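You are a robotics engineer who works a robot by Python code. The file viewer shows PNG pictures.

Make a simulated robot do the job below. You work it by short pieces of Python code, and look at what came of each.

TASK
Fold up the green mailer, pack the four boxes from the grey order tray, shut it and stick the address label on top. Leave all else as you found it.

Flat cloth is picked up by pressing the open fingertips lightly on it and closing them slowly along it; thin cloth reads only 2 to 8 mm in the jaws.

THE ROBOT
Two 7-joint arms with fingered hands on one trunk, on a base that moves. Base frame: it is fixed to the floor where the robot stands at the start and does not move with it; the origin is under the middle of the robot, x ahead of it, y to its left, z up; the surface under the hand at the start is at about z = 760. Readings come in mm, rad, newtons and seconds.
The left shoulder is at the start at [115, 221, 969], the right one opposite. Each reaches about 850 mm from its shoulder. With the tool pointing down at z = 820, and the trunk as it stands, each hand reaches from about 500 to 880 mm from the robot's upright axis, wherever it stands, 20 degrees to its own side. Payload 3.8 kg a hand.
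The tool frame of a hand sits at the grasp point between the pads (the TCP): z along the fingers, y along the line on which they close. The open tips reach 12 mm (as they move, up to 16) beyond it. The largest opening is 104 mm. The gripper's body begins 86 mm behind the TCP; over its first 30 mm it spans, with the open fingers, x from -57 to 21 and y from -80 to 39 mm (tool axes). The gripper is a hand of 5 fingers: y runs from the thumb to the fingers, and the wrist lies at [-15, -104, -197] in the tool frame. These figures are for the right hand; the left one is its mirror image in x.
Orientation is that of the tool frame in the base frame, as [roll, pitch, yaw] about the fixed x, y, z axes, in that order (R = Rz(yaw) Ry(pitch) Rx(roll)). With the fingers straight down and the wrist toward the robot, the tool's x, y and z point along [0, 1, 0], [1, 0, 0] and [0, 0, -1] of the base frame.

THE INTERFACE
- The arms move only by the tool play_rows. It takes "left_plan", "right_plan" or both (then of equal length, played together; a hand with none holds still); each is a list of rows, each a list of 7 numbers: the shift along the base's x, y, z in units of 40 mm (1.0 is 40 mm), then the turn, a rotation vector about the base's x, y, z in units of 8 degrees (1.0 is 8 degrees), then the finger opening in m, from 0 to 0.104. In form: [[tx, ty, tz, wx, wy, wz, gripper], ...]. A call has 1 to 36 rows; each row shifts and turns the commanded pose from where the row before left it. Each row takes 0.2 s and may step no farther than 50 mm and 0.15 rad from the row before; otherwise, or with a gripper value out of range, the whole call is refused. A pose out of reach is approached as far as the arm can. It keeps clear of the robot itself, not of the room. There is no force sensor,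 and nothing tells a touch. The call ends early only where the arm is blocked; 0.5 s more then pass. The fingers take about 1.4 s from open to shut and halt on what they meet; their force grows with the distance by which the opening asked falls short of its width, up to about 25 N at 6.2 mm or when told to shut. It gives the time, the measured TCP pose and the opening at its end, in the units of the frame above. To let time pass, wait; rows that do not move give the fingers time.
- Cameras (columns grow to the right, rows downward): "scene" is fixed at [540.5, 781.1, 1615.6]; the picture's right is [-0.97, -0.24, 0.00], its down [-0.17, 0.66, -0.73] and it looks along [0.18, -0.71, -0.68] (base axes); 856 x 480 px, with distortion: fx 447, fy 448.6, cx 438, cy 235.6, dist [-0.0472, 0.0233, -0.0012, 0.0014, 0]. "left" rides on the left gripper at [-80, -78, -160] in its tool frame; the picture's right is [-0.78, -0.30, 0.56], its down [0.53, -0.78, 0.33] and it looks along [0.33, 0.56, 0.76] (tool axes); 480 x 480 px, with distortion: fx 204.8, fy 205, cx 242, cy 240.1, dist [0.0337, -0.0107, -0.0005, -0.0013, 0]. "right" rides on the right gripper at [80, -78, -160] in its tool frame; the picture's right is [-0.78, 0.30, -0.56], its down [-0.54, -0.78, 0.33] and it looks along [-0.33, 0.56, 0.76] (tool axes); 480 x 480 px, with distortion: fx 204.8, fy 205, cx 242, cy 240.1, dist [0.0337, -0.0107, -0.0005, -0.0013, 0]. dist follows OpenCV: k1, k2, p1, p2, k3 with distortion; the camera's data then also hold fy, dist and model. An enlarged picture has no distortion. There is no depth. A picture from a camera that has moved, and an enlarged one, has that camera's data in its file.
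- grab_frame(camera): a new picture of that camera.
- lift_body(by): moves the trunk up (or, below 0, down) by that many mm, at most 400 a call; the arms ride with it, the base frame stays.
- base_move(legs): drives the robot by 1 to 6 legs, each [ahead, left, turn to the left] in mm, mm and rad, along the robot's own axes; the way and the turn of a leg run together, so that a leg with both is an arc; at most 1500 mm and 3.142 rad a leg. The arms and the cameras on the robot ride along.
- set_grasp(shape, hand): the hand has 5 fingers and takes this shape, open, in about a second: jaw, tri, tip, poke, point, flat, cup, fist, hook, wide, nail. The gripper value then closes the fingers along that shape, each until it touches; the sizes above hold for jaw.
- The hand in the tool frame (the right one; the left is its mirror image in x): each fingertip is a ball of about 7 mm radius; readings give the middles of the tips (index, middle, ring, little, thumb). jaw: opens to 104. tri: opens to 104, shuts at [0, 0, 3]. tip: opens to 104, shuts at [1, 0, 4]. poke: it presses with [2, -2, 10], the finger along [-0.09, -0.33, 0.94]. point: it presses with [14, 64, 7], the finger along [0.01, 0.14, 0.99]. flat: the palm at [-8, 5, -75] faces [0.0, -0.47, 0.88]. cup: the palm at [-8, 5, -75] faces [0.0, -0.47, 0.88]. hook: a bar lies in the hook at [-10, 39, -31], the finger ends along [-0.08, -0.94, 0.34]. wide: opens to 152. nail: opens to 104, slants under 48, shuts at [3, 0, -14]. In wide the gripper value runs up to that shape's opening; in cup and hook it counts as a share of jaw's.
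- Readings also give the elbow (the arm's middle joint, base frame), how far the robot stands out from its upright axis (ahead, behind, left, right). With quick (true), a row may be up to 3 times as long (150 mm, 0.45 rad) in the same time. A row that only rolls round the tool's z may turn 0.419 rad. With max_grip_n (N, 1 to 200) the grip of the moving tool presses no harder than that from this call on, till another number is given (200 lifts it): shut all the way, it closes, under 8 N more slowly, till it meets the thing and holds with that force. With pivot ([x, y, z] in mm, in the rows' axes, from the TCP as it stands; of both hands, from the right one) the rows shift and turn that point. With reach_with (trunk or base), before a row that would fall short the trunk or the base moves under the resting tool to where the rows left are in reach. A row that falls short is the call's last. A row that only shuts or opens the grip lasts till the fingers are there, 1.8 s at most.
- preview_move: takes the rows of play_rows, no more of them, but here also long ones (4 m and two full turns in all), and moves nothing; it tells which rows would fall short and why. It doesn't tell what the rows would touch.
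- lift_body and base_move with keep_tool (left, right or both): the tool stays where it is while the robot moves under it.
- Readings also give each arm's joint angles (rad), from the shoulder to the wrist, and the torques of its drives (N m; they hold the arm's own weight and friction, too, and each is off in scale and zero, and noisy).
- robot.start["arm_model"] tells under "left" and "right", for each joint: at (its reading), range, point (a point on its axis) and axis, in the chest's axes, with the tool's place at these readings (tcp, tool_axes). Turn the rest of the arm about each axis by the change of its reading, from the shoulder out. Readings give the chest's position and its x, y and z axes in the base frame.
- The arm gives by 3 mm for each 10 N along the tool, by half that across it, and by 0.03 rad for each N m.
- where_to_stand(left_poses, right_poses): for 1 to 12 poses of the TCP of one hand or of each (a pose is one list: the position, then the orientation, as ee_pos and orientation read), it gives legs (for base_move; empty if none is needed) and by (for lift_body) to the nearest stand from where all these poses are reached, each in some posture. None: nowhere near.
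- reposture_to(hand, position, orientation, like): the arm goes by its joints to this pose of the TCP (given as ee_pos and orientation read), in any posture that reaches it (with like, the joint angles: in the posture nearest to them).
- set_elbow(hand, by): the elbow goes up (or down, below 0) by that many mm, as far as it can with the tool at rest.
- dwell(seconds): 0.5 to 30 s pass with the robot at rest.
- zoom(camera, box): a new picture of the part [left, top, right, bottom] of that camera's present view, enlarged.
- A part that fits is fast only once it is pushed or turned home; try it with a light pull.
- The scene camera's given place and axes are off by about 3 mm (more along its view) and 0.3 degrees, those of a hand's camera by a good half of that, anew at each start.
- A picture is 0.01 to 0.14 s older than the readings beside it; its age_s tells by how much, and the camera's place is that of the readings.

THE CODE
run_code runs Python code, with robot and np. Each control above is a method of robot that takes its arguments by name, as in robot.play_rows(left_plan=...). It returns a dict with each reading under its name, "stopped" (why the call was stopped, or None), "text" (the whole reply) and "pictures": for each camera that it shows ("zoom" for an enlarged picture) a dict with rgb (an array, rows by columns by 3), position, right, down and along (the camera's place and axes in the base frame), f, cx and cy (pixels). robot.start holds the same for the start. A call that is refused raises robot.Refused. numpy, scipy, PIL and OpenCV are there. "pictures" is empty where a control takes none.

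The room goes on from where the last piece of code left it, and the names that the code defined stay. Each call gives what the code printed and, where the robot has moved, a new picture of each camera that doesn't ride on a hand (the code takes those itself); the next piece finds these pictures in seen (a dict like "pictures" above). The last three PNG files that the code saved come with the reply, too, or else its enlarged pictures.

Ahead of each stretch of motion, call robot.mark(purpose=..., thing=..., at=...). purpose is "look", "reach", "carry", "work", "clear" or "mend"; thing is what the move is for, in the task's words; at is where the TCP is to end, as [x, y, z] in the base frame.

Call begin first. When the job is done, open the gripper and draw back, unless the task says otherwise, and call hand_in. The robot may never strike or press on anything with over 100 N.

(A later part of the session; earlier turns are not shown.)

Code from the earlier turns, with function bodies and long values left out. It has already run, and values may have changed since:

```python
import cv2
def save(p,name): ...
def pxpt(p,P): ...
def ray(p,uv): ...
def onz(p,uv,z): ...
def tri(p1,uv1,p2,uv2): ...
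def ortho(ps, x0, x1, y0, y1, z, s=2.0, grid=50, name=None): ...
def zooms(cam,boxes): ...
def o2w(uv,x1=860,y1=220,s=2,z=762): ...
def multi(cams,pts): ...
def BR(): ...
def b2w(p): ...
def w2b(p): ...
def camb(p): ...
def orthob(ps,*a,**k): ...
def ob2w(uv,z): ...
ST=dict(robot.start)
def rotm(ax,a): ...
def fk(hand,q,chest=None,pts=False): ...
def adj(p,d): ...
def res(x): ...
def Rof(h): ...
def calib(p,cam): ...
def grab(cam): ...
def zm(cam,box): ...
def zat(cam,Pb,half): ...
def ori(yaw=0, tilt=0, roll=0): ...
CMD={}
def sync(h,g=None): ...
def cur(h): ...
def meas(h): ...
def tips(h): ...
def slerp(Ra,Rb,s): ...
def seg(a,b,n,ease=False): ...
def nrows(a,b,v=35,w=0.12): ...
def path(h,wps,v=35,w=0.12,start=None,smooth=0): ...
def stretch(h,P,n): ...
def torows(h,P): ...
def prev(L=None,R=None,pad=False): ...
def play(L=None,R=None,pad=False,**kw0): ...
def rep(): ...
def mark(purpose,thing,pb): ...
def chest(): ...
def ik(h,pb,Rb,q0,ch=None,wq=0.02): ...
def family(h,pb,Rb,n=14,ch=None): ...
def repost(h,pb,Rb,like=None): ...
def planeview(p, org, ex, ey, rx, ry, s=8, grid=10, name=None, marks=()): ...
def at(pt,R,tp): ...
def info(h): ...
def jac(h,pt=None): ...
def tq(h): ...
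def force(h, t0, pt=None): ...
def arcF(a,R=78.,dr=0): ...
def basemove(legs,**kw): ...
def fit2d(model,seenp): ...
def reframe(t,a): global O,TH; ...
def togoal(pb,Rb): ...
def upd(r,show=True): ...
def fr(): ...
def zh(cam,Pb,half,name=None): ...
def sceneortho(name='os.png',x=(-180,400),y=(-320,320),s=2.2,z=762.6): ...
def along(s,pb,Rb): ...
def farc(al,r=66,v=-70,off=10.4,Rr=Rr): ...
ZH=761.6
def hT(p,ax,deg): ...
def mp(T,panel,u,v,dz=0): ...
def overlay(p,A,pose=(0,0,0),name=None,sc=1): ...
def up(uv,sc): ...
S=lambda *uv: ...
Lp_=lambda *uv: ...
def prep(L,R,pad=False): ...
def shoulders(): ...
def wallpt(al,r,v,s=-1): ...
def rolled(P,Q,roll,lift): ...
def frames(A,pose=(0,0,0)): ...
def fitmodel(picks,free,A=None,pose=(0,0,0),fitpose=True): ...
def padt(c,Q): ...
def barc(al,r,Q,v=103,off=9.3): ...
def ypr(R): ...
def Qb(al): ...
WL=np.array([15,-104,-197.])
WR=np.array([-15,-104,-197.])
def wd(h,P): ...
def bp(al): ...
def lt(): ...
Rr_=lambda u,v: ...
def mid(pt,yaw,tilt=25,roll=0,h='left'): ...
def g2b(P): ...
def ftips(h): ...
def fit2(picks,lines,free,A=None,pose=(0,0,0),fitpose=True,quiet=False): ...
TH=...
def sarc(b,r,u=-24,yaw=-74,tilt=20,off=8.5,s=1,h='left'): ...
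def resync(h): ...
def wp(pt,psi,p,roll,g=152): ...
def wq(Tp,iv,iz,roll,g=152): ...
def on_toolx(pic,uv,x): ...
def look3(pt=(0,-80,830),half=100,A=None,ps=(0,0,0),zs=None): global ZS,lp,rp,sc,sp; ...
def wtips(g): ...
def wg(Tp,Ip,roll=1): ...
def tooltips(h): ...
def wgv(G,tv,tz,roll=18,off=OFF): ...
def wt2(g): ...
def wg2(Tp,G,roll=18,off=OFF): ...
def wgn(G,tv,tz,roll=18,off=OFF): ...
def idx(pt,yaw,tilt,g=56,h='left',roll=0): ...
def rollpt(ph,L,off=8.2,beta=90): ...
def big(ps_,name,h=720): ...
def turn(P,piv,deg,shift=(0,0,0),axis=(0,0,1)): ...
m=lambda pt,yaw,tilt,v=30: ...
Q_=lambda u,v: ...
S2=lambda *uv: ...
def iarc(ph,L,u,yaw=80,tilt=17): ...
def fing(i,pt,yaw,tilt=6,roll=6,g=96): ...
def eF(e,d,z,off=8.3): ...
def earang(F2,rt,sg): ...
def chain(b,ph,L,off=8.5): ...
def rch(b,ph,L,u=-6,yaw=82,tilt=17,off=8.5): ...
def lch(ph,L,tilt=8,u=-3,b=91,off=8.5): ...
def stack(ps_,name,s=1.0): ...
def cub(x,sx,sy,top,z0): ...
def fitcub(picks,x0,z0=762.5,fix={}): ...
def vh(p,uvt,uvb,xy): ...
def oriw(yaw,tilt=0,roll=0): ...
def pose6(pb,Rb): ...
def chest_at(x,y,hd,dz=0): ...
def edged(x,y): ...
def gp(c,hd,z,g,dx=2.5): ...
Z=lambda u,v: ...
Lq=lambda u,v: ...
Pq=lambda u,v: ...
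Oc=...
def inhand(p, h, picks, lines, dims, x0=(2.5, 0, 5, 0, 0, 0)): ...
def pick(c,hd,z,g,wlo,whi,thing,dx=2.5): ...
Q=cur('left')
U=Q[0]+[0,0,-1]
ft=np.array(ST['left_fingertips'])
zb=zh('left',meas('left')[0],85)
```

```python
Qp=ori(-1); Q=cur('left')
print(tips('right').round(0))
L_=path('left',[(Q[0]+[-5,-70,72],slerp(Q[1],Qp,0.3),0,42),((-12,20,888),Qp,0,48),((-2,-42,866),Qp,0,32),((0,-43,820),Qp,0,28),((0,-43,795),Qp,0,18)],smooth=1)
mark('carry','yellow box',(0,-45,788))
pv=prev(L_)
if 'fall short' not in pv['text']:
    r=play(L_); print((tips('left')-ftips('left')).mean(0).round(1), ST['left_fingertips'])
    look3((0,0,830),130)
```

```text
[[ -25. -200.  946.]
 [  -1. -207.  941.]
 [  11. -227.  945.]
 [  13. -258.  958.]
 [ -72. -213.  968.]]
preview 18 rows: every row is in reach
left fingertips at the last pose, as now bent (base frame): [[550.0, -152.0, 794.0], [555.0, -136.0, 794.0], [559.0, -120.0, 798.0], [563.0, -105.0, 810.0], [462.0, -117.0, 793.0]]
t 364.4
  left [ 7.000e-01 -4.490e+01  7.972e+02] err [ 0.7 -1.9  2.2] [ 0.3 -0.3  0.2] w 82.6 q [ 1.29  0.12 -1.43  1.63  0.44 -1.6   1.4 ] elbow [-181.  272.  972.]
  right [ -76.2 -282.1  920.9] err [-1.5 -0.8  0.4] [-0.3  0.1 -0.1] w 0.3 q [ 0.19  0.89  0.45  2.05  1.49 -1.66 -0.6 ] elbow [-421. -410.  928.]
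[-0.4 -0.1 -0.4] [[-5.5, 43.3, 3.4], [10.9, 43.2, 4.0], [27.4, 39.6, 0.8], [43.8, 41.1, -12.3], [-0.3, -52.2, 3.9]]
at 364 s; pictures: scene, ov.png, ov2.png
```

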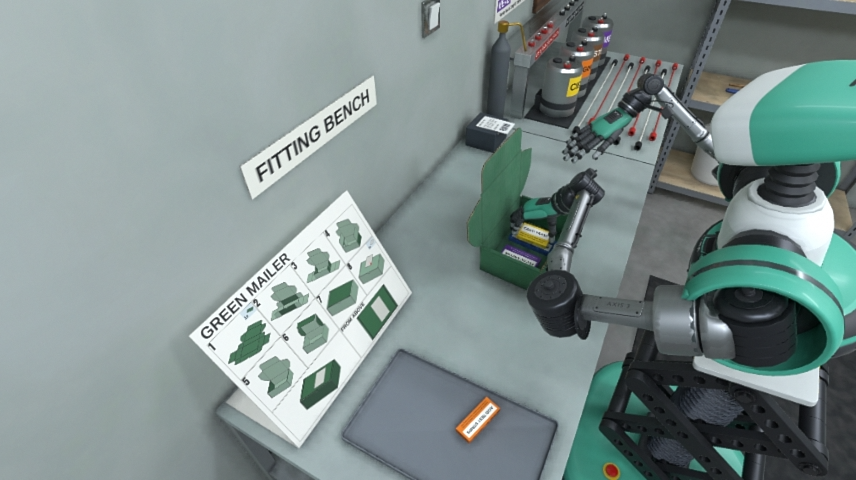

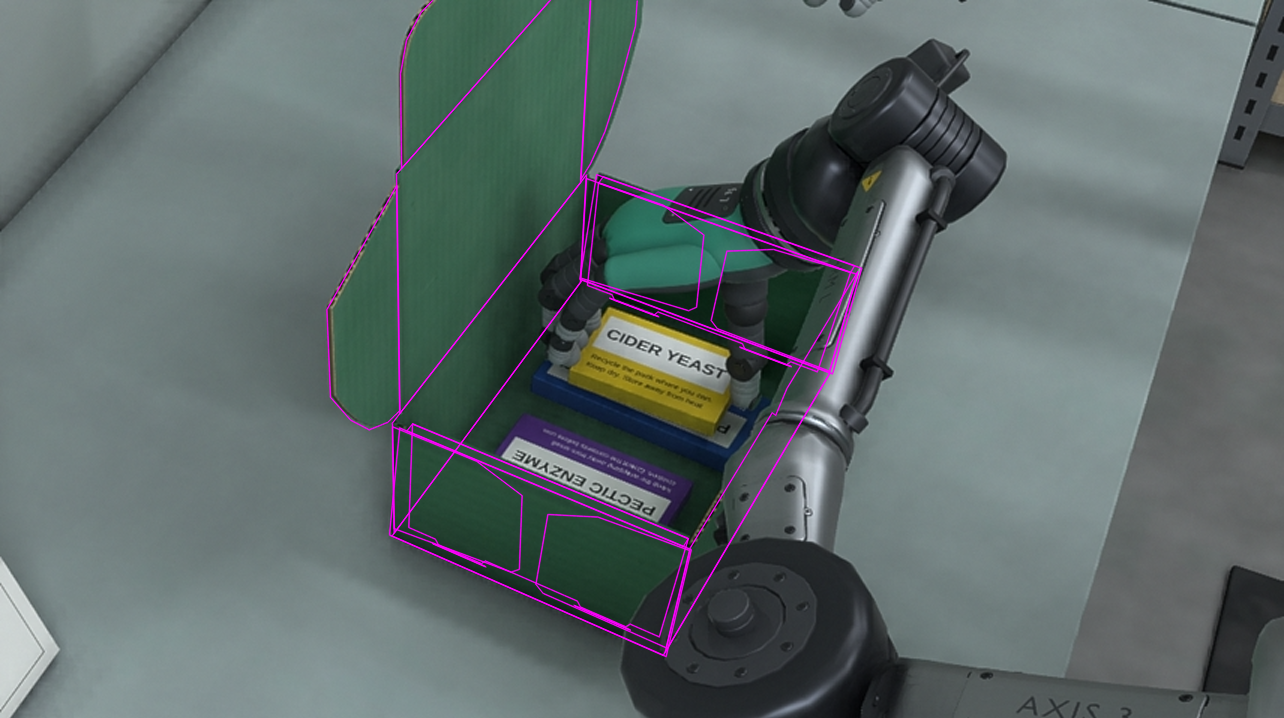

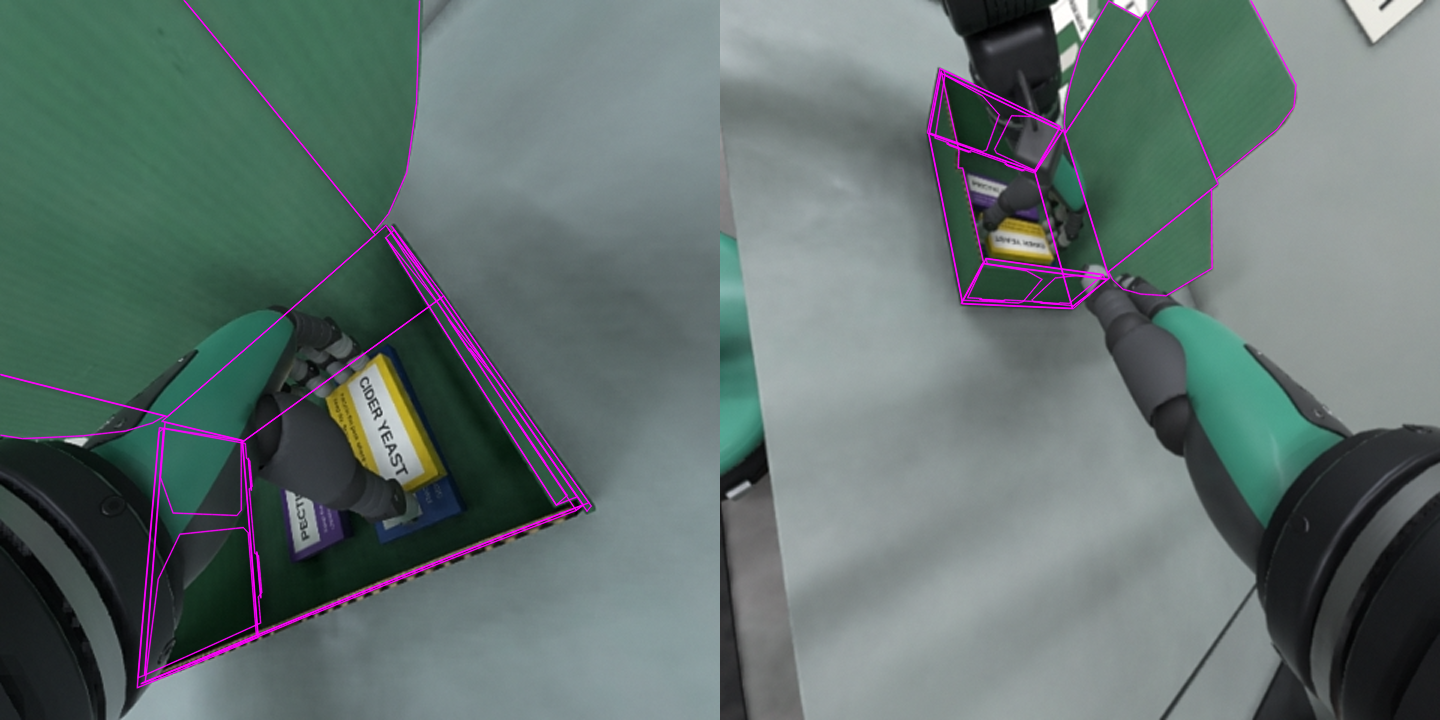

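```python
Q=cur('left'); D=Q[0]+[0,0,-8.5]
mark('carry','yellow box',D)
r=play(path('left',[(D,Q[1],0,5)])+[(D,Q[1],98)])
print(ST['left_fingertips'])
Oc[:2]=[562.8,395.0]; hO=np.degrees(Oc[2])-90
P1=gp(Oc[:2],hO,800,50)
L_=path('left',[(D+[0,0,16],Q[1],98,16),((-2,-40,865),Q[1],90,40),((-20,30,892),slerp(Q[1],P1[1],0.1),70,45),(P1[0]+[10,-70,72],slerp(Q[1],P1[1],0.9),52,48),(P1[0]+[0,-3,25],P1[1],50,40),P1+(25,)],smooth=1,w=0.14)
mark('reach','orange box',gp(Oc[:2],hO,776.5,66)[0])
pv=prev(L_)
if 'fall short' not in pv['text'] and ST['left_width']>90:
    r=play(L_); zp2=zh('left',w2b([562,395,775]),75); big([zp2],'b.png',800)
    print((tips('left')-ftips('left')).mean(0).round(1), ST['left_fingertips'])
    zi=zh('scene',(0,0,790),30); big([zi],'a.png',600)
```

```text
t 366.3
  left [  1.9 -45.3 789.1] err [ 1.9 -2.3  2.6] [ 0.3 -0.3  0.2] w 97.8 q [ 1.28  0.12 -1.44  1.62  0.43 -1.59  1.41] elbow [-180.  271.  969.]
  right [ -76.2 -282.1  921. ] err [-1.5 -0.8  0.5] [-0.3  0.1 -0.1] w 0.3 q [ 0.19  0.89  0.45  2.05  1.49 -1.66 -0.6 ] elbow [-421. -410.  928.]
[[-6.2, 54.7, 3.8], [11.1, 55.8, 4.1], [28.3, 57.3, -0.7], [43.1, 54.6, -18.0], [0.3, -57.5, 1.4]]
preview 18 rows: every row is in reach
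left fingertips at the last pose, as now bent (base frame): [[606.0, 358.0, 799.0], [616.0, 372.0, 799.0], [625.0, 386.0, 803.0], [631.0, 400.0, 821.0], [513.0, 420.0, 800.0]]
t 371.1
  left [-104.5  471.7  800.9] err [ 2.5 -1.   0.9] [-0.2 -0.2 -0.1] w 50.2 q [ 1.01  1.97 -1.31  2.23  1.36 -0.41  0.2 ] elbow [-500.  549. 1168.]
  right [ -76.3 -282.1  921. ] err [-1.6 -0.8  0.5] [-0.3  0.1 -0.1] w 0.3 q [ 0.19  0.89  0.44  2.05  1.49 -1.66 -0.6 ] elbow [-427. -410.  930.]
[ 1.5  1.1 -1.5] [[-6.2, 31.8, 4.1], [11.1, 31.6, 3.4], [28.0, 33.4, 0.1], [42.9, 34.5, -11.8], [-0.1, -32.5, 3.3]]
at 371 s; pictures: scene, b.png, a.png
```

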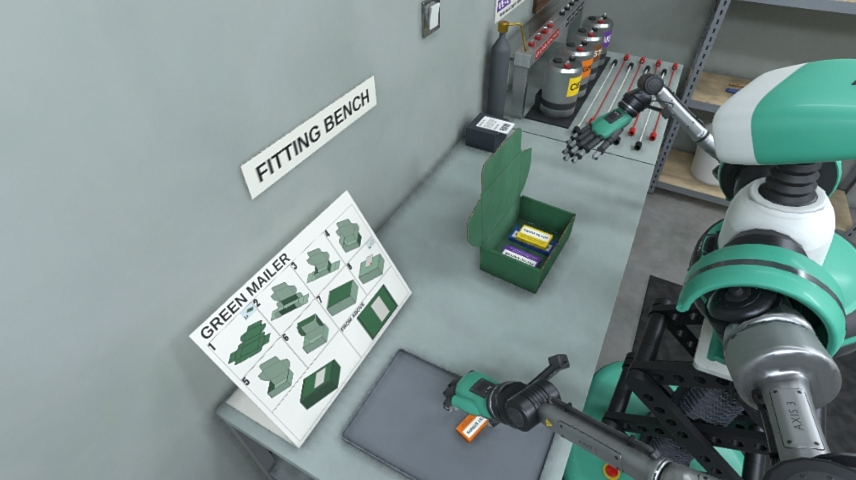

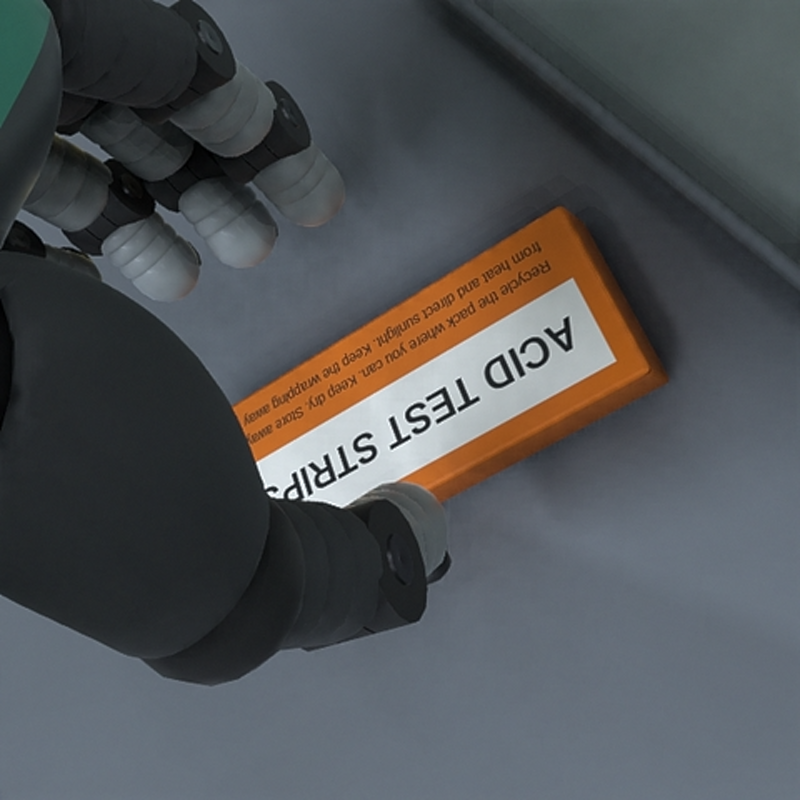

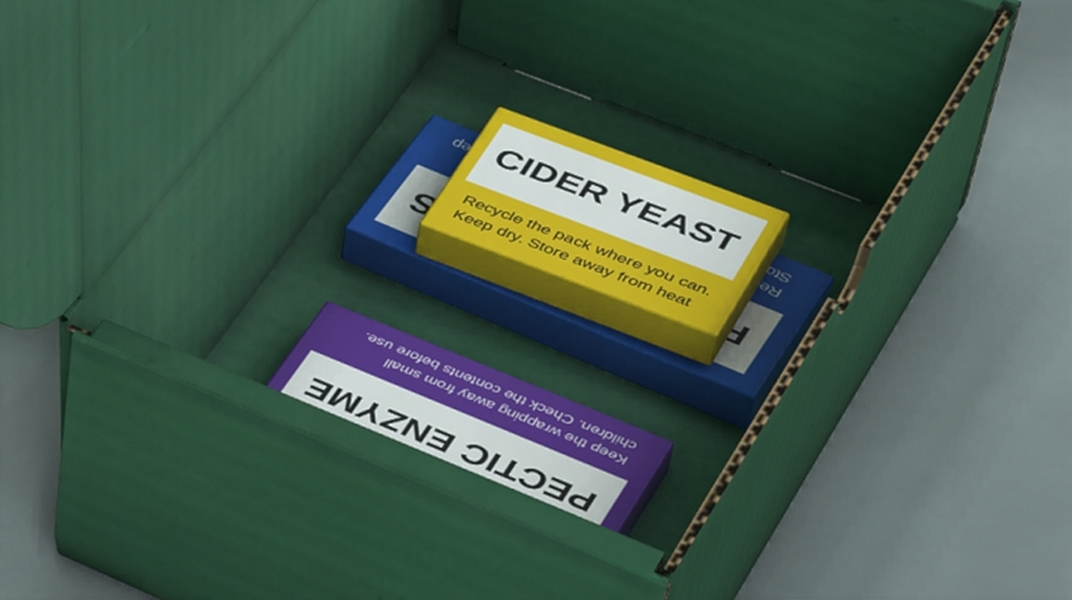

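```python
sync('left',0.050)
G=gp(Oc[:2],hO,775.6,46,3)
mark('reach','orange box',G[0])
r=play(path('left',[(G[0]+[0,0,8],G[1],46,18),G+(4,)])+[(G[0],G[1],0)]*3,max_grip_n=12)
ft=np.array(ST['left_fingertips']); print(ft)
if 27<ft[1,1]-ft[4,1]-14<35.5 and abs(ft[0,1]-ft[1,1])<3:
    mark('carry','orange box',(0,38,786))
    r=play(path('left',[(G[0]+[0,0,10],G[1],0,10),(G[0]+[3,-8,45],G[1],0,25)]))
    print(ST['left_fingertips'])
zb=zh('left',meas('left')[0],75); big([zb],'b.png',800)
```

```text
t 373.5
  left [-107.5  472.4  778.1] err [-0.4  0.3  2.5] [-0.1 -0.  -0.1] w 28.6 q [ 0.99  1.94 -1.36  2.2   1.24 -0.36  0.27] elbow [-492.  555. 1164.]
  right [ -76.3 -282.1  920.9] err [-1.6 -0.8  0.4] [-0.3  0.1 -0.1] w 0.3 q [ 0.19  0.89  0.44  2.05  1.49 -1.66 -0.6 ] elbow [-427. -410.  930.]
[[ -6.4  20.5   4.6]
 [ 11.4  20.4   4.2]
 [ 28.1  20.5  -0.8]
 [ 41.5  16.7 -12.1]
 [ -1.  -23.1   2.9]]
t 374.7
  left [-104.7  463.   821.6] err [-0.5 -1.1  1. ] [-0.  -0.1  0.2] w 29.0 q [ 1.06  2.   -1.28  2.28  1.38 -0.47  0.22] elbow [-507.  547. 1174.]
  right [ -76.2 -282.   921. ] err [-1.6 -0.7  0.5] [-0.3  0.1 -0.1] w 0.3 q [ 0.19  0.89  0.44  2.05  1.49 -1.66 -0.6 ] elbow [-424. -406.  928.]
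[[-6.4, 20.5, 4.6], [11.4, 20.4, 4.2], [28.1, 20.5, -0.8], [41.5, 16.7, -12.1], [-0.4, -22.9, 2.7]]
at 375 s; pictures: scene, b.png
```

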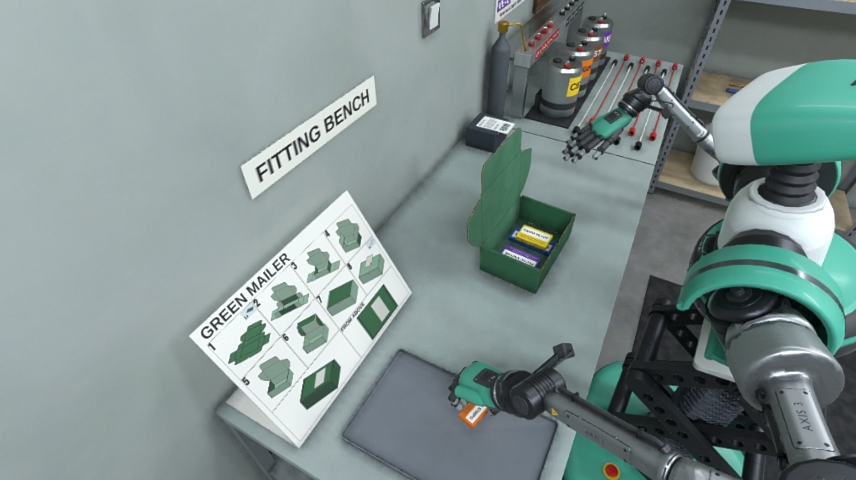

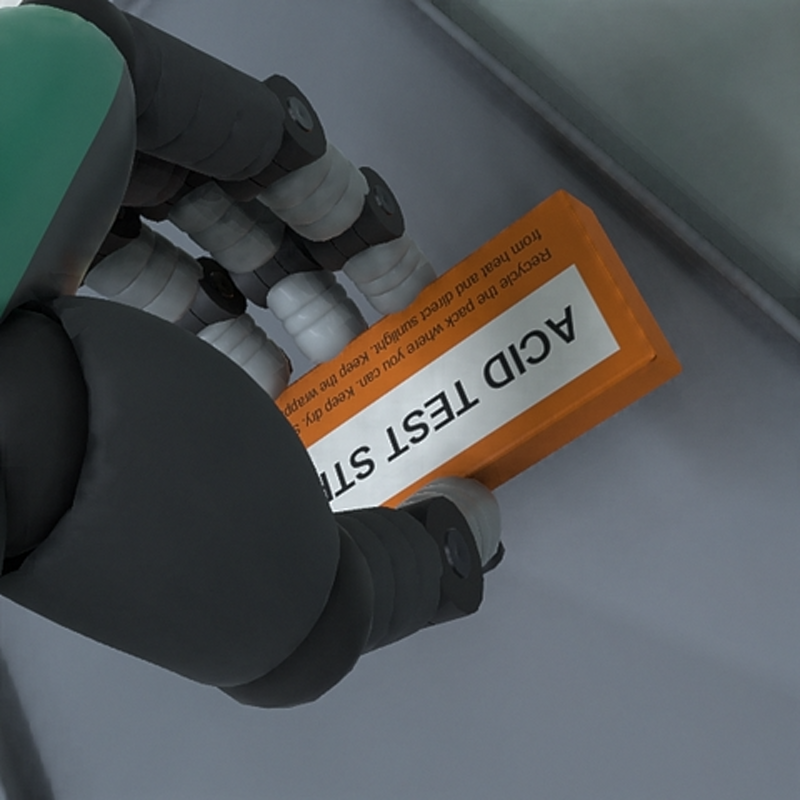

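```python
Qp=ori(-90); Q=cur('left')
L_=path('left',[(Q[0]+[30,-80,60],slerp(Q[1],Qp,0.3),0,42),((-8,100,890),Qp,0,45),((0,39,868),Qp,0,32),((1,38,825),Qp,0,28),((1,38,794),Qp,0,18)],smooth=1)
mark('carry','orange box',(1,38,787))
pv=prev(L_)
if 'fall short' not in pv['text']:
    r=play(L_); print((tips('left')-ftips('left')).mean(0).round(1), ST['left_fingertips'])
    look3((0,0,830),130)
```

```text
preview 19 rows: every row is in reach
left fingertips at the last pose, as now bent (base frame): [[522.0, -73.0, 791.0], [538.0, -78.0, 791.0], [554.0, -82.0, 796.0], [569.0, -83.0, 808.0], [540.0, -32.0, 792.0]]
t 379.0
  left [4.000e-01 3.710e+01 7.968e+02] err [-0.6 -0.9  2.8] [-0.3 -0.6  0.5] w 27.8 q [ 1.28  0.51 -1.25  1.6   1.48 -1.1  -0.62] elbow [-199.  385.  989.]
  right [ -76.3 -282.1  920.8] err [-1.6 -0.8  0.3] [-0.3  0.1 -0.1] w 0.3 q [ 0.19  0.89  0.45  2.05  1.49 -1.66 -0.6 ] elbow [-424. -406.  928.]
[0.7 0.6 1.5] [[-6.4, 20.5, 4.6], [11.4, 20.4, 4.2], [27.3, 18.4, -0.5], [41.5, 16.7, -12.1], [-0.2, -23.1, 3.3]]
at 379 s; pictures: scene, ov.png, ov2.png
```

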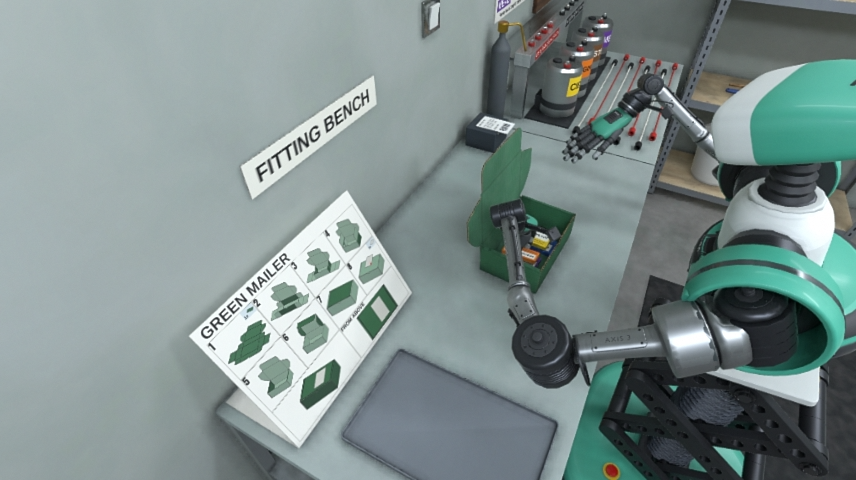

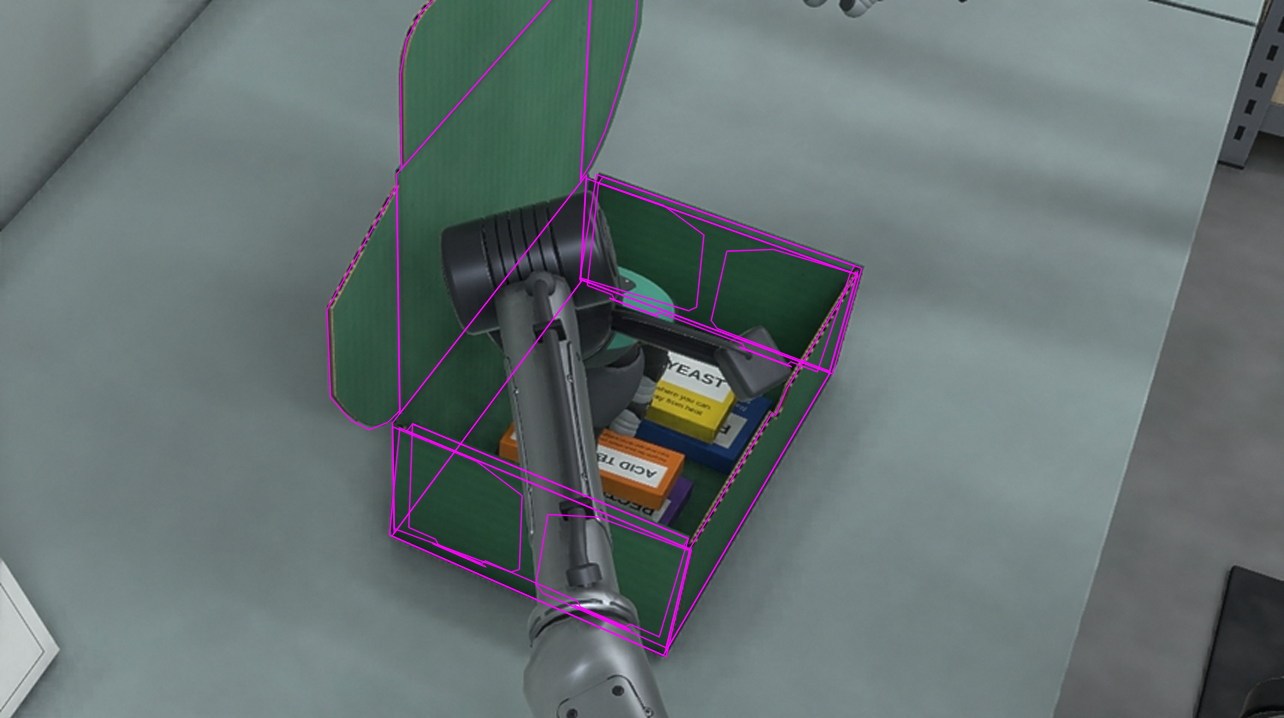

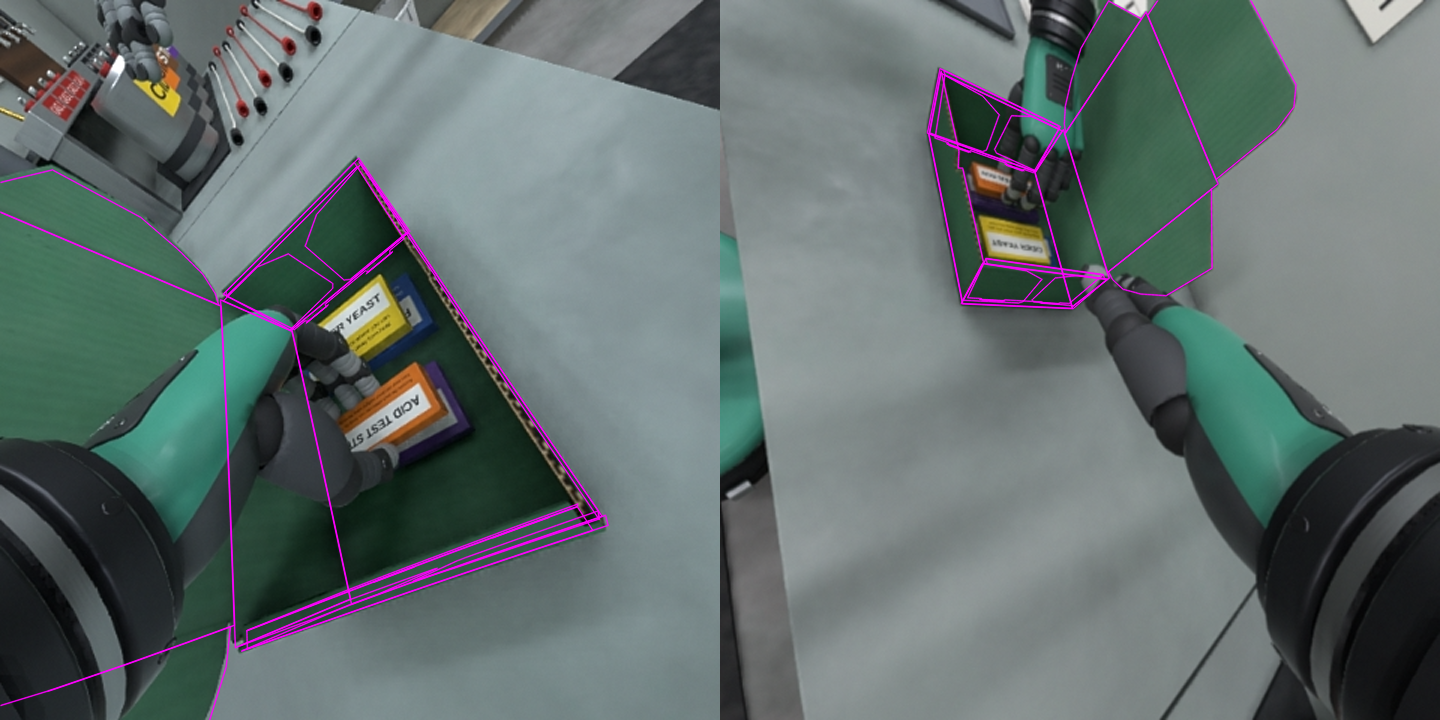

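```python
Q=cur('left'); D=Q[0]+[0,0,-9.5]
mark('carry','orange box',D)
r=play(path('left',[(D,Q[1],0,5)])+[(D,Q[1],46)])
print(ST['left_fingertips'],shoulders())
print(ST['right_fingertips'])
```

```text
t 380.6
  left [ -1.4  37.5 788. ] err [-2.4 -0.5  3.5] [-0.2 -0.3  0.3] w 44.8 q [ 1.26  0.51 -1.26  1.59  1.48 -1.09 -0.64] elbow [-202.  386.  984.]
  right [ -76.2 -282.1  920.9] err [-1.5 -0.8  0.4] [-0.3  0.1 -0.1] w 0.3 q [ 0.19  0.89  0.45  2.05  1.49 -1.66 -0.6 ] elbow [-424. -406.  928.]
[[-6.0, 29.6, 3.9], [10.4, 29.8, 3.1], [26.9, 29.3, -0.3], [41.5, 31.7, -11.9], [0.5, -30.7, 3.6]] [array([-436.,  318., 1090.]), array([-443., -124., 1111.])]
[[12.2, 96.2, -24.6], [-11.0, 105.9, -20.2], [-33.2, 97.5, -23.5], [-54.4, 75.2, -36.9], [39.8, 56.6, -47.0]]
at 381 s; pictures: scene
```

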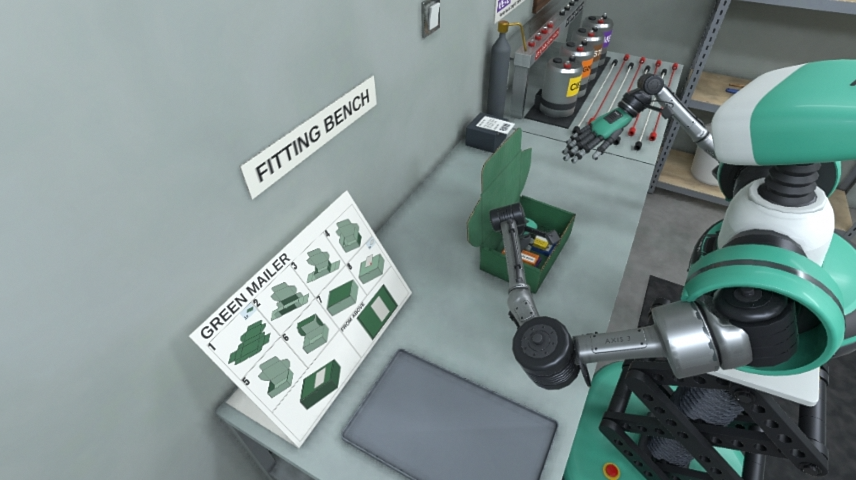

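```python
zD=zm('scene',[455,105,527,155]); big([zD],'a.png',800)
rp=grab('right'); lp=grab('left'); print(pxpt(rp,[[700,-560,845]]),pxpt(lp,[[700,-560,845]]))
zc=zm('scene',[345,270,425,355]); big([zc],'b.png',800)
```

```text
[[369.57153767 302.83938778]] [[ 76.48447303 174.52184751]]
at 381 s; pictures: a.png, b.png
```

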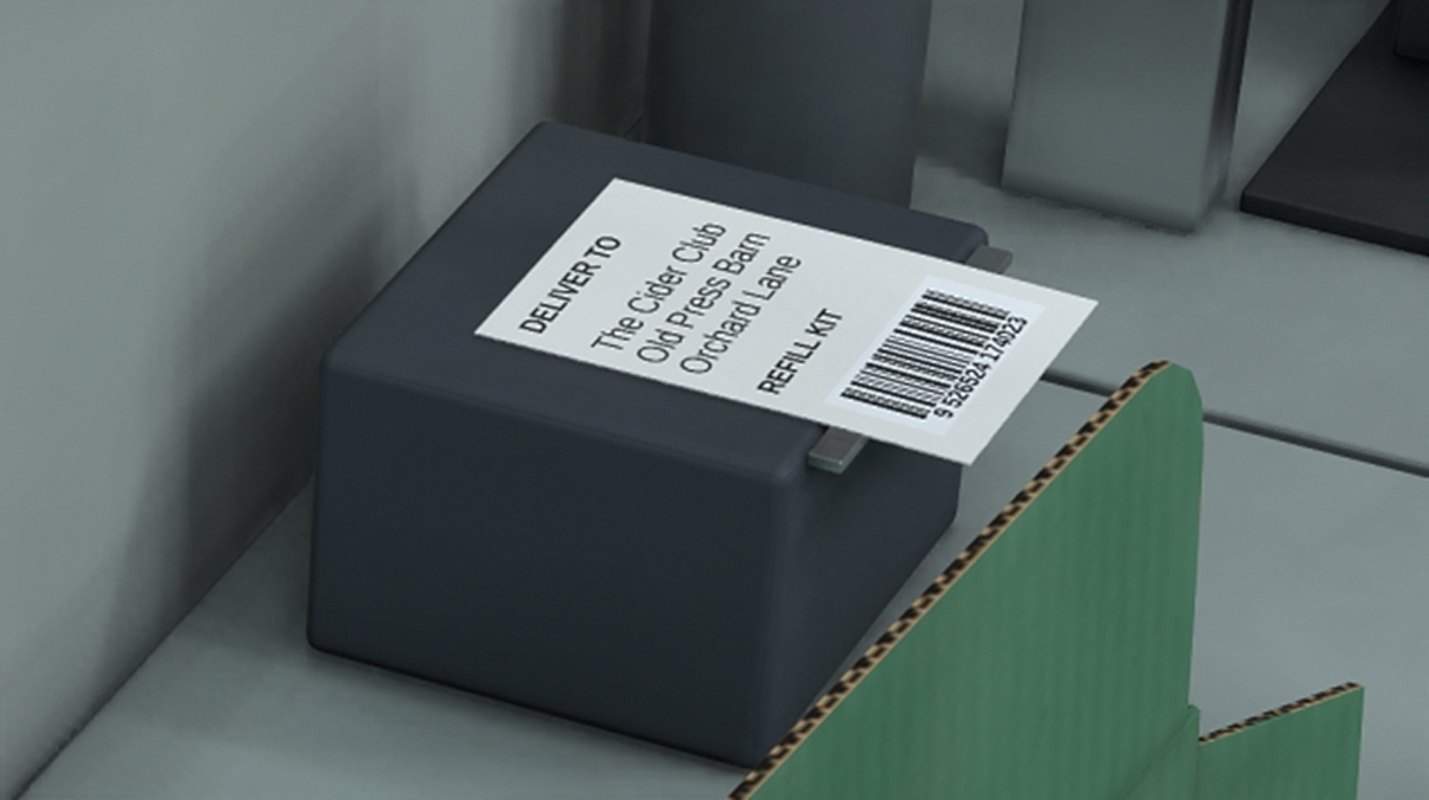

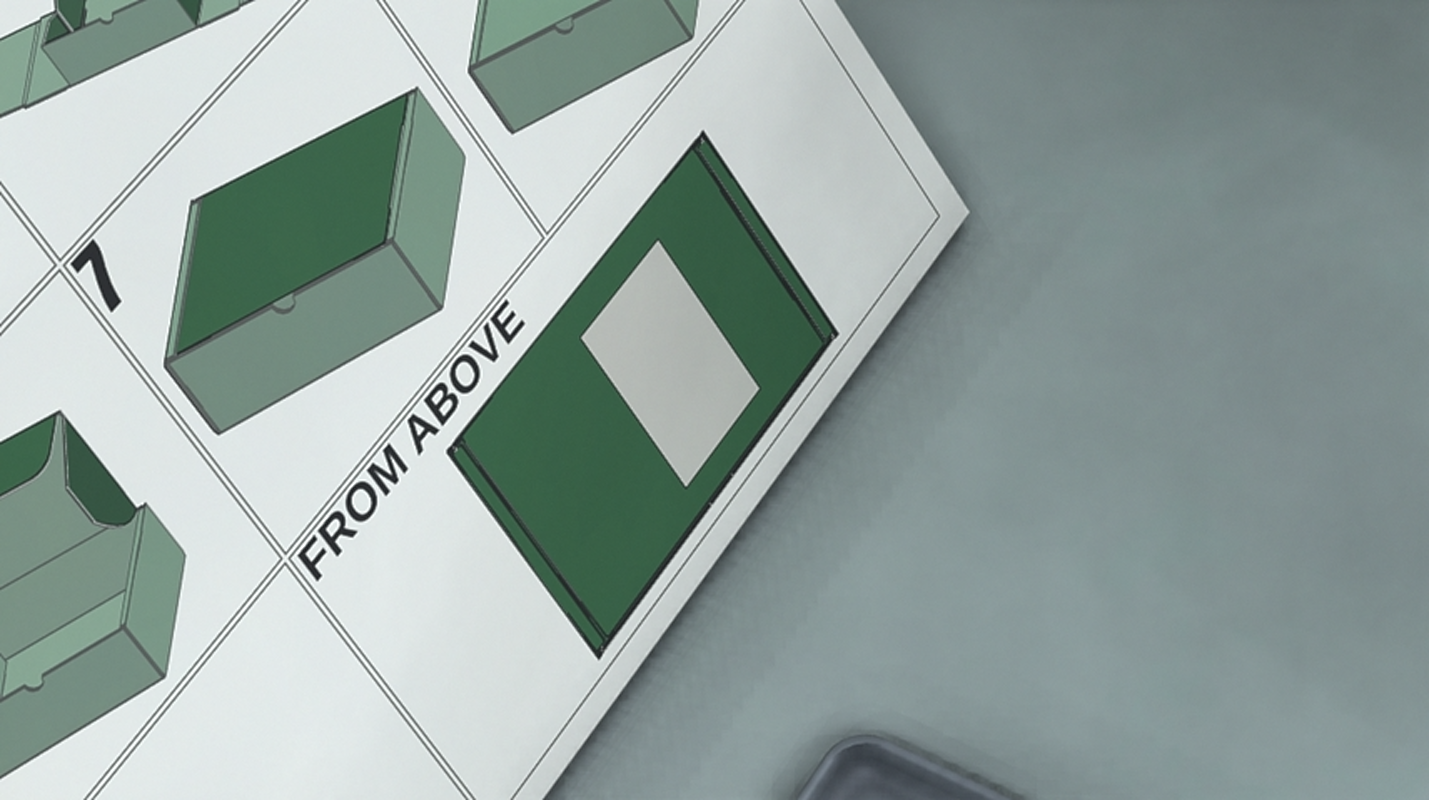

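```python
zr=zm('right',[325,258,415,348]); big([zr],'a.png',960)
sD=800/zD['rgb'].shape[0]; Dq=lambda u,v:((u+.5)/sD-.5,(v+.5)/sD-.5)
# card: homography from the box outline
src=np.float32([[447,452],[703,131],[838,334],[599,659]]); dst=np.float32([[78,121.7],[78,-121.7],[-78,-121.7],[-78,121.7]])
Hm=cv2.getPerspectiveTransform(src,dst); print(cv2.perspectiveTransform(np.float32([[[581,338],[658,240],[760,388],[686,488]]]),Hm).round(1))
for z in (820,830,840): print(z,[w2b(onz(zD,Dq(*uv),z)).round(1) for uv in [(614,179),(1098,301),(971,465),(475,333)]])
print([w2b(onz(zD,Dq(*uv),760)).round(1) for uv in [(308,645),(760,768),(957,520)]])
```

```text
[[[ 56.7  17.5]
  [ 56.9 -57.4]
  [-56.8 -58. ]
  [-57.   17.7]]]
820 [array([ 388.1, -499.2,  820. ]), array([ 271.7, -506.5,  820. ]), array([ 265.7, -428.7,  820. ]), array([ 382.4, -422.2,  820. ])]
830 [array([ 380.1, -482.4,  830. ]), array([ 265.3, -489.6,  830. ]), array([ 259.3, -412.8,  830. ]), array([ 374.5, -406.4,  830. ])]
840 [array([ 372.2, -465.6,  840. ]), array([ 258.8, -472.7,  840. ]), array([ 253., -397.,  840.]), array([ 366.7, -390.6,  840. ])]
[array([ 396.6, -377.4,  760. ]), array([ 288.8, -385.7,  760. ]), array([ 296.5, -500.7,  760. ])]
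at 381 s; pictures: a.png
```

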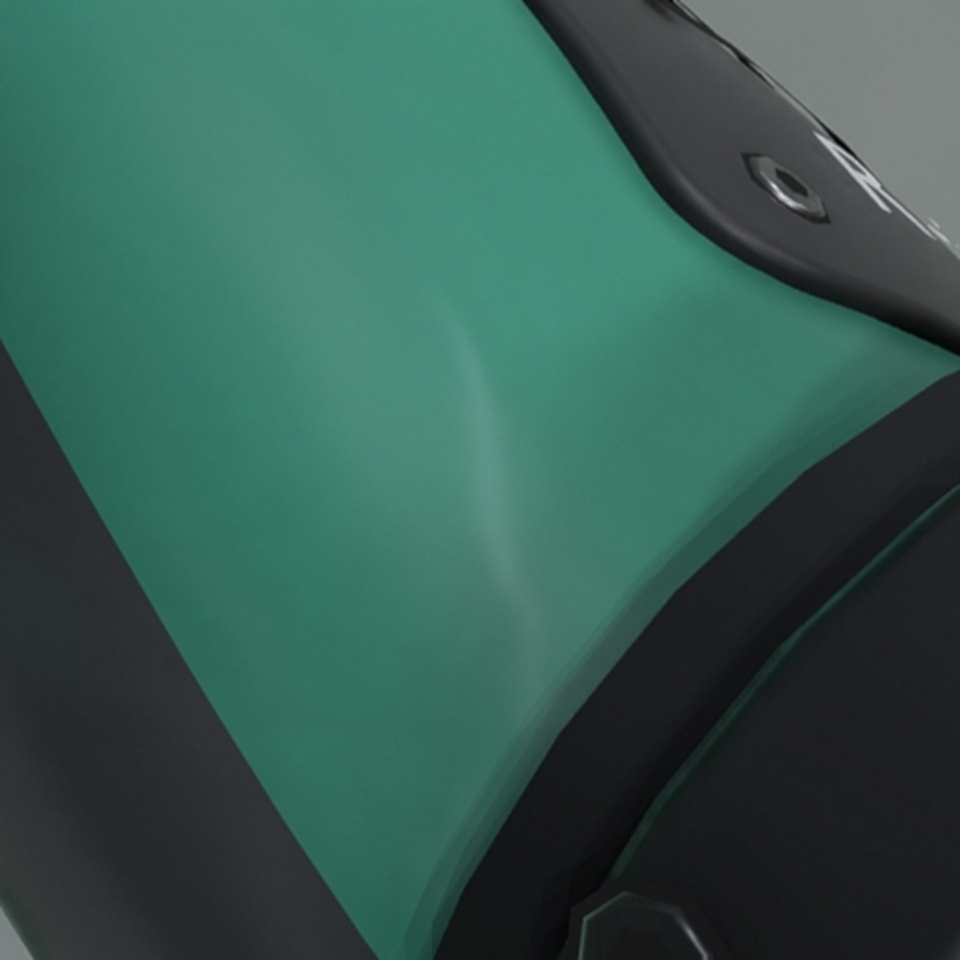

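```python
Dv=np.array([0,0.883,0.469]); Nv=np.array([0,-0.469,0.883])
def hp(x,d,n,h='right'):  # tool point of the flat hand; x>0 toward the thumb
    return np.array([x if h=='right' else -x,0,0])+d*Dv+n*Nv
def handR(D,N):
    D=np.array(D,float); D/=np.linalg.norm(D); N=np.array(N,float); N=N-D*(N@D); N/=np.linalg.norm(N)
    y=0.883*D-0.469*N; z=0.469*D+0.883*N; y/=np.linalg.norm(y); z/=np.linalg.norm(z); return np.stack([np.cross(y,z),y,z],1)
rad=np.radians
def lidpt(th,s,B=85.2,n=0):  # u,z of a lid point; th = lid angle over the horizontal (0 shut), n outward
    hu,hz=76.5+78.5*np.cos(rad(B)),ZH+78.5*np.sin(rad(B))
    return np.array([hu-s*np.cos(rad(th))+n*np.sin(rad(th)),hz+s*np.sin(rad(th))+n*np.cos(rad(th))])
def tuckpt(th,ph,t,B=85.2,n=0):
    a=rad(th-ph); return lidpt(th,149,B)+np.array([-t*np.cos(a)+n*np.sin(a),t*np.sin(a)+n*np.cos(a)])
def tuckpose(uz,al,yaw=8,d=48,v=0):
    D=np.array([np.cos(rad(al))*np.cos(rad(yaw)),np.cos(rad(al))*np.sin(rad(yaw)),-np.sin(rad(al))])
    N=np.cross([0,1,0],D); N=N if N[2]<0 else -N
    Q=handR(D,N); return (at((uz[0],v,uz[1]),Q,hp(-12,d,-66)),Q,104)
TA=[tuckpose((125,1066),17),tuckpose((101,1060),17),tuckpose((60,1057),12),tuckpose((36,1048),3),tuckpose((20,1025),-10),tuckpose((12,992),-22),tuckpose((14,967),-30)]
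def side(h,pt,gam,pitch,d,n,x=-15):
    s=1 if h=='left' else -1; g,p=rad(gam),rad(pitch)
    D0=np.array([np.cos(g),-s*np.sin(g),0]); N0=np.array([-np.sin(g),-s*np.cos(g),0]); Ry=rotm([0,1,0],p)   # pitch>0 points down
    Q=handR(Ry@D0,Ry@N0); return (at((pt[0],s*pt[1],pt[2]),Q,hp(x,d,n,h)),Q,104)
def flappose(h,ph,gam,th=94.8,pitch=8,s0=90,ex=0):
    uz=lidpt(th,s0,n=-68*np.sin(rad(ph))); return side(h,(uz[0],109.8+68*np.cos(rad(ph))+ex,uz[1]),gam,pitch,-8,-70)
def lidpose(h,th,pitch,s=95,vv=111,gam=-11,B=86):
    uz=lidpt(th,s,B); return side(h,(uz[0],vv,uz[1]),gam,pitch,58,-65)
FB={h:[flappose(h,-10,35),flappose(h,20,20),flappose(h,45,5),flappose(h,70,-3),lidpose(h,92,8),lidpose(h,65,0),lidpose(h,42,-5,105)] for h in ('left','right')}
qL=np.array(ST['left_joint angles']); qR=np.array(ST['right_joint angles'])
b0=np.array(ST['robot x, y, heading'])
def stand(du,dv):
    p=b2w(w2b([b0[0],b0[1],0])+[du,dv,0]); return (p[0],p[1],TH)
def test(h,seq,q,ch,nm):
    for P in seq:
        q,e,ea=ik(h,P[0],P[1],q,ch); pts=fk(h,q,ch,pts=True)[2]
        print('  ',nm,h,P[0].round(0),'wd',round(np.linalg.norm(P[0]+P[1]@(WL if h=='left' else WR)-w2b(pts[1]))),q.round(2),round(e,1),round(ea,2),'elb',w2b(pts[3]).round(0))
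    return q
for du,dv in [(-60,-120)]:
    st=stand(du,dv); ch=chest_at(*st); print(du,dv,np.round(st,2),round(edged(*st[:2])))
    q=test('right',TA,qR,ch,'a'); test('right',FB['right'],q,ch,'b'); test('left',FB['left'],[0.6,0.4,-0.3,1.5,0,0,0],ch,'b')
```

```text
-60 -120 [-43.62  12.61  -0.3 ] 327
   a right [  59.    6. 1017.] wd 481 [ 1.21 -0.04 -0.58  1.57  0.2  -1.66  0.58] 0.0 0.0 elb [-241. -224.  977.]
   a right [  35.    6. 1011.] wd 458 [ 1.16 -0.03 -0.6   1.68  0.18 -1.71  0.61] 0.0 0.0 elb [-249. -228.  963.]
   a right [  -2.    5. 1003.] wd 411 [ 1.05  0.03 -0.67  1.9   0.11 -1.73  0.66] 0.0 0.0 elb [-266. -244.  936.]
   a right [-17.   5. 985.] wd 375 [ 0.93  0.12 -0.77  2.05 -0.04 -1.61  0.73] 0.0 0.0 elb [-289. -269.  910.]
   a right [-17.   5. 951.] wd 360 [ 0.8   0.25 -0.91  2.11 -0.32 -1.37  0.88] 0.0 0.0 elb [-323. -304.  886.]
   a right [ -9.   6. 912.] wd 380 [ 0.71  0.32 -1.04  2.02 -0.68 -1.15  1.13] 0.0 0.0 elb [-349. -325.  874.]
   a right [  5.   6. 885.] wd 414 [ 0.69  0.34 -1.11  1.88 -0.95 -1.06  1.36] 0.0 0.0 elb [-356. -327.  870.]
   b right [  71. -115.  948.] wd 526 [ 0.74 -0.03  0.23  1.33  1.31 -1.31  0.45] 0.3 0.0 elb [-325. -255.  877.]
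   b right [  53. -105.  949.] wd 455 [ 0.52 -0.15  0.21  1.7   1.05 -1.13  0.63] 0.0 0.0 elb [-382. -219.  844.]
   b right [ 47. -87. 948.] wd 406 [ 0.36 -0.34  0.14  1.92  0.68 -0.95  0.75] 0.0 0.0 elb [-427. -162.  839.]
   b right [ 41. -64. 948.] wd 388 [ 0.26 -0.4  -0.01  1.99  0.41 -0.79  0.91] 0.0 0.0 elb [-455. -142.  839.]
   b right [ 43. -36. 956.] wd 387 [ 0.22 -0.4  -0.18  2.    0.   -0.67  1.26] 0.0 0.0 elb [-464. -137.  840.]
   b right [ -3. -36. 941.] wd 368 [ 0.03 -0.29 -0.27  2.08  0.05 -0.41  1.25] 0.0 0.0 elb [-519. -166.  828.]
   b right [-42. -36. 921.] wd 361 [-0.12 -0.19 -0.33  2.1   0.07 -0.2   1.25] 0.0 0.0 elb [-562. -190.  828.]
   b left [ 71. 115. 948.] wd 525 [ 0.76  0.23  0.14  1.33  1.47 -1.3   0.5 ] 0.0 0.0 elb [-322.  256.  863.]
   b left [ 53. 105. 949.] wd 451 [ 0.52  0.15  0.16  1.72  1.21 -1.1   0.72] 0.0 0.0 elb [-377.  232.  825.]
   b left [ 47.  87. 948.] wd 396 [ 0.37 -0.03  0.13  1.96  0.79 -0.95  0.9 ] 0.0 0.0 elb [-417.  181.  809.]
   b left [ 41.  64. 948.] wd 372 [ 0.29 -0.18  0.06  2.06  0.49 -0.88  0.99] 0.0 0.0 elb [-440.  133.  810.]
   b left [ 43.  36. 956.] wd 365 [ 0.25 -0.38 -0.02  2.09  0.16 -0.8   1.04] 0.0 0.0 elb [-455.   76.  827.]
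   b left [ -3.  36. 941.] wd 342 [ 0.03 -0.25 -0.11  2.18  0.31 -0.54  0.99] 0.0 0.0 elb [-516.  111.  810.]
   b left [-42.  36. 921.] wd 333 [-0.13 -0.09 -0.17  2.21  0.41 -0.3   0.98] 0.0 0.0 elb [-563.  153.  807.]
at 381 s; pictures: none, as the robot has not moved
```

```python
Q=cur('left'); PL=FB['left'][0]
E=(np.array([-20,330,935.]),PL[1],104)
L_=path('left',[(Q[0]+[0,0,16],Q[1],46,16),((-2,38,868),Q[1],50,40),((-15,110,905),slerp(Q[1],E[1],0.15),80,45),E+(45,)],smooth=1,w=0.14)
mark('clear','orange box',E[0])
pv=prev(L_)
if 'fall short' not in pv['text']:
    r=play(L_,max_grip_n=200)
    mark('reach','lid flaps of the green mailer',E[0])
    r=robot.set_grasp(shape='flat',hand='left'); upd(r,show=False); CMD['left'][2]=0.104; rep(); print(ST['left_fingertips'])
    look3((0,0,830),130)
```

```text
preview 19 rows: every row is in reach
left fingertips at the last pose, as now bent (base frame): [[627.0, 214.0, 938.0], [624.0, 215.0, 921.0], [624.0, 220.0, 905.0], [629.0, 230.0, 890.0], [571.0, 240.0, 941.0]]
t 385.5
  left [-21.8 330.1 935.5] err [-1.8  0.1  0.5] [ 0.   0.4 -0.4] w 104.1 q [-0.13  1.29  0.07  1.77  2.88 -0.86 -0.09] elbow [-439.  549. 1017.]
  right [ -76.2 -282.1  920.9] err [-1.5 -0.8  0.4] [-0.3  0.1 -0.1] w 0.3 q [ 0.19  0.89  0.45  2.05  1.49 -1.66 -0.6 ] elbow [-423. -408.  928.]
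t 386.4
  left [-21.6 330.4 935.5] err [-1.6  0.4  0.5] [ 0.   0.4 -0.4] w 0.0 q [-0.13  1.29  0.06  1.77  2.88 -0.87 -0.09] elbow [-439.  549. 1017.]
  right [ -76.2 -282.1  920.9] err [-1.5 -0.8  0.4] [-0.3  0.1 -0.1] w 0.3 q [ 0.19  0.89  0.45  2.05  1.49 -1.66 -0.6 ] elbow [-423. -408.  928.]
[[-11.7, 93.6, -20.9], [10.2, 100.9, -14.3], [31.8, 94.1, -20.9], [53.1, 71.0, -30.4], [-47.5, 52.0, -45.2]]
at 386 s; pictures: scene, ov.png, ov2.png
```

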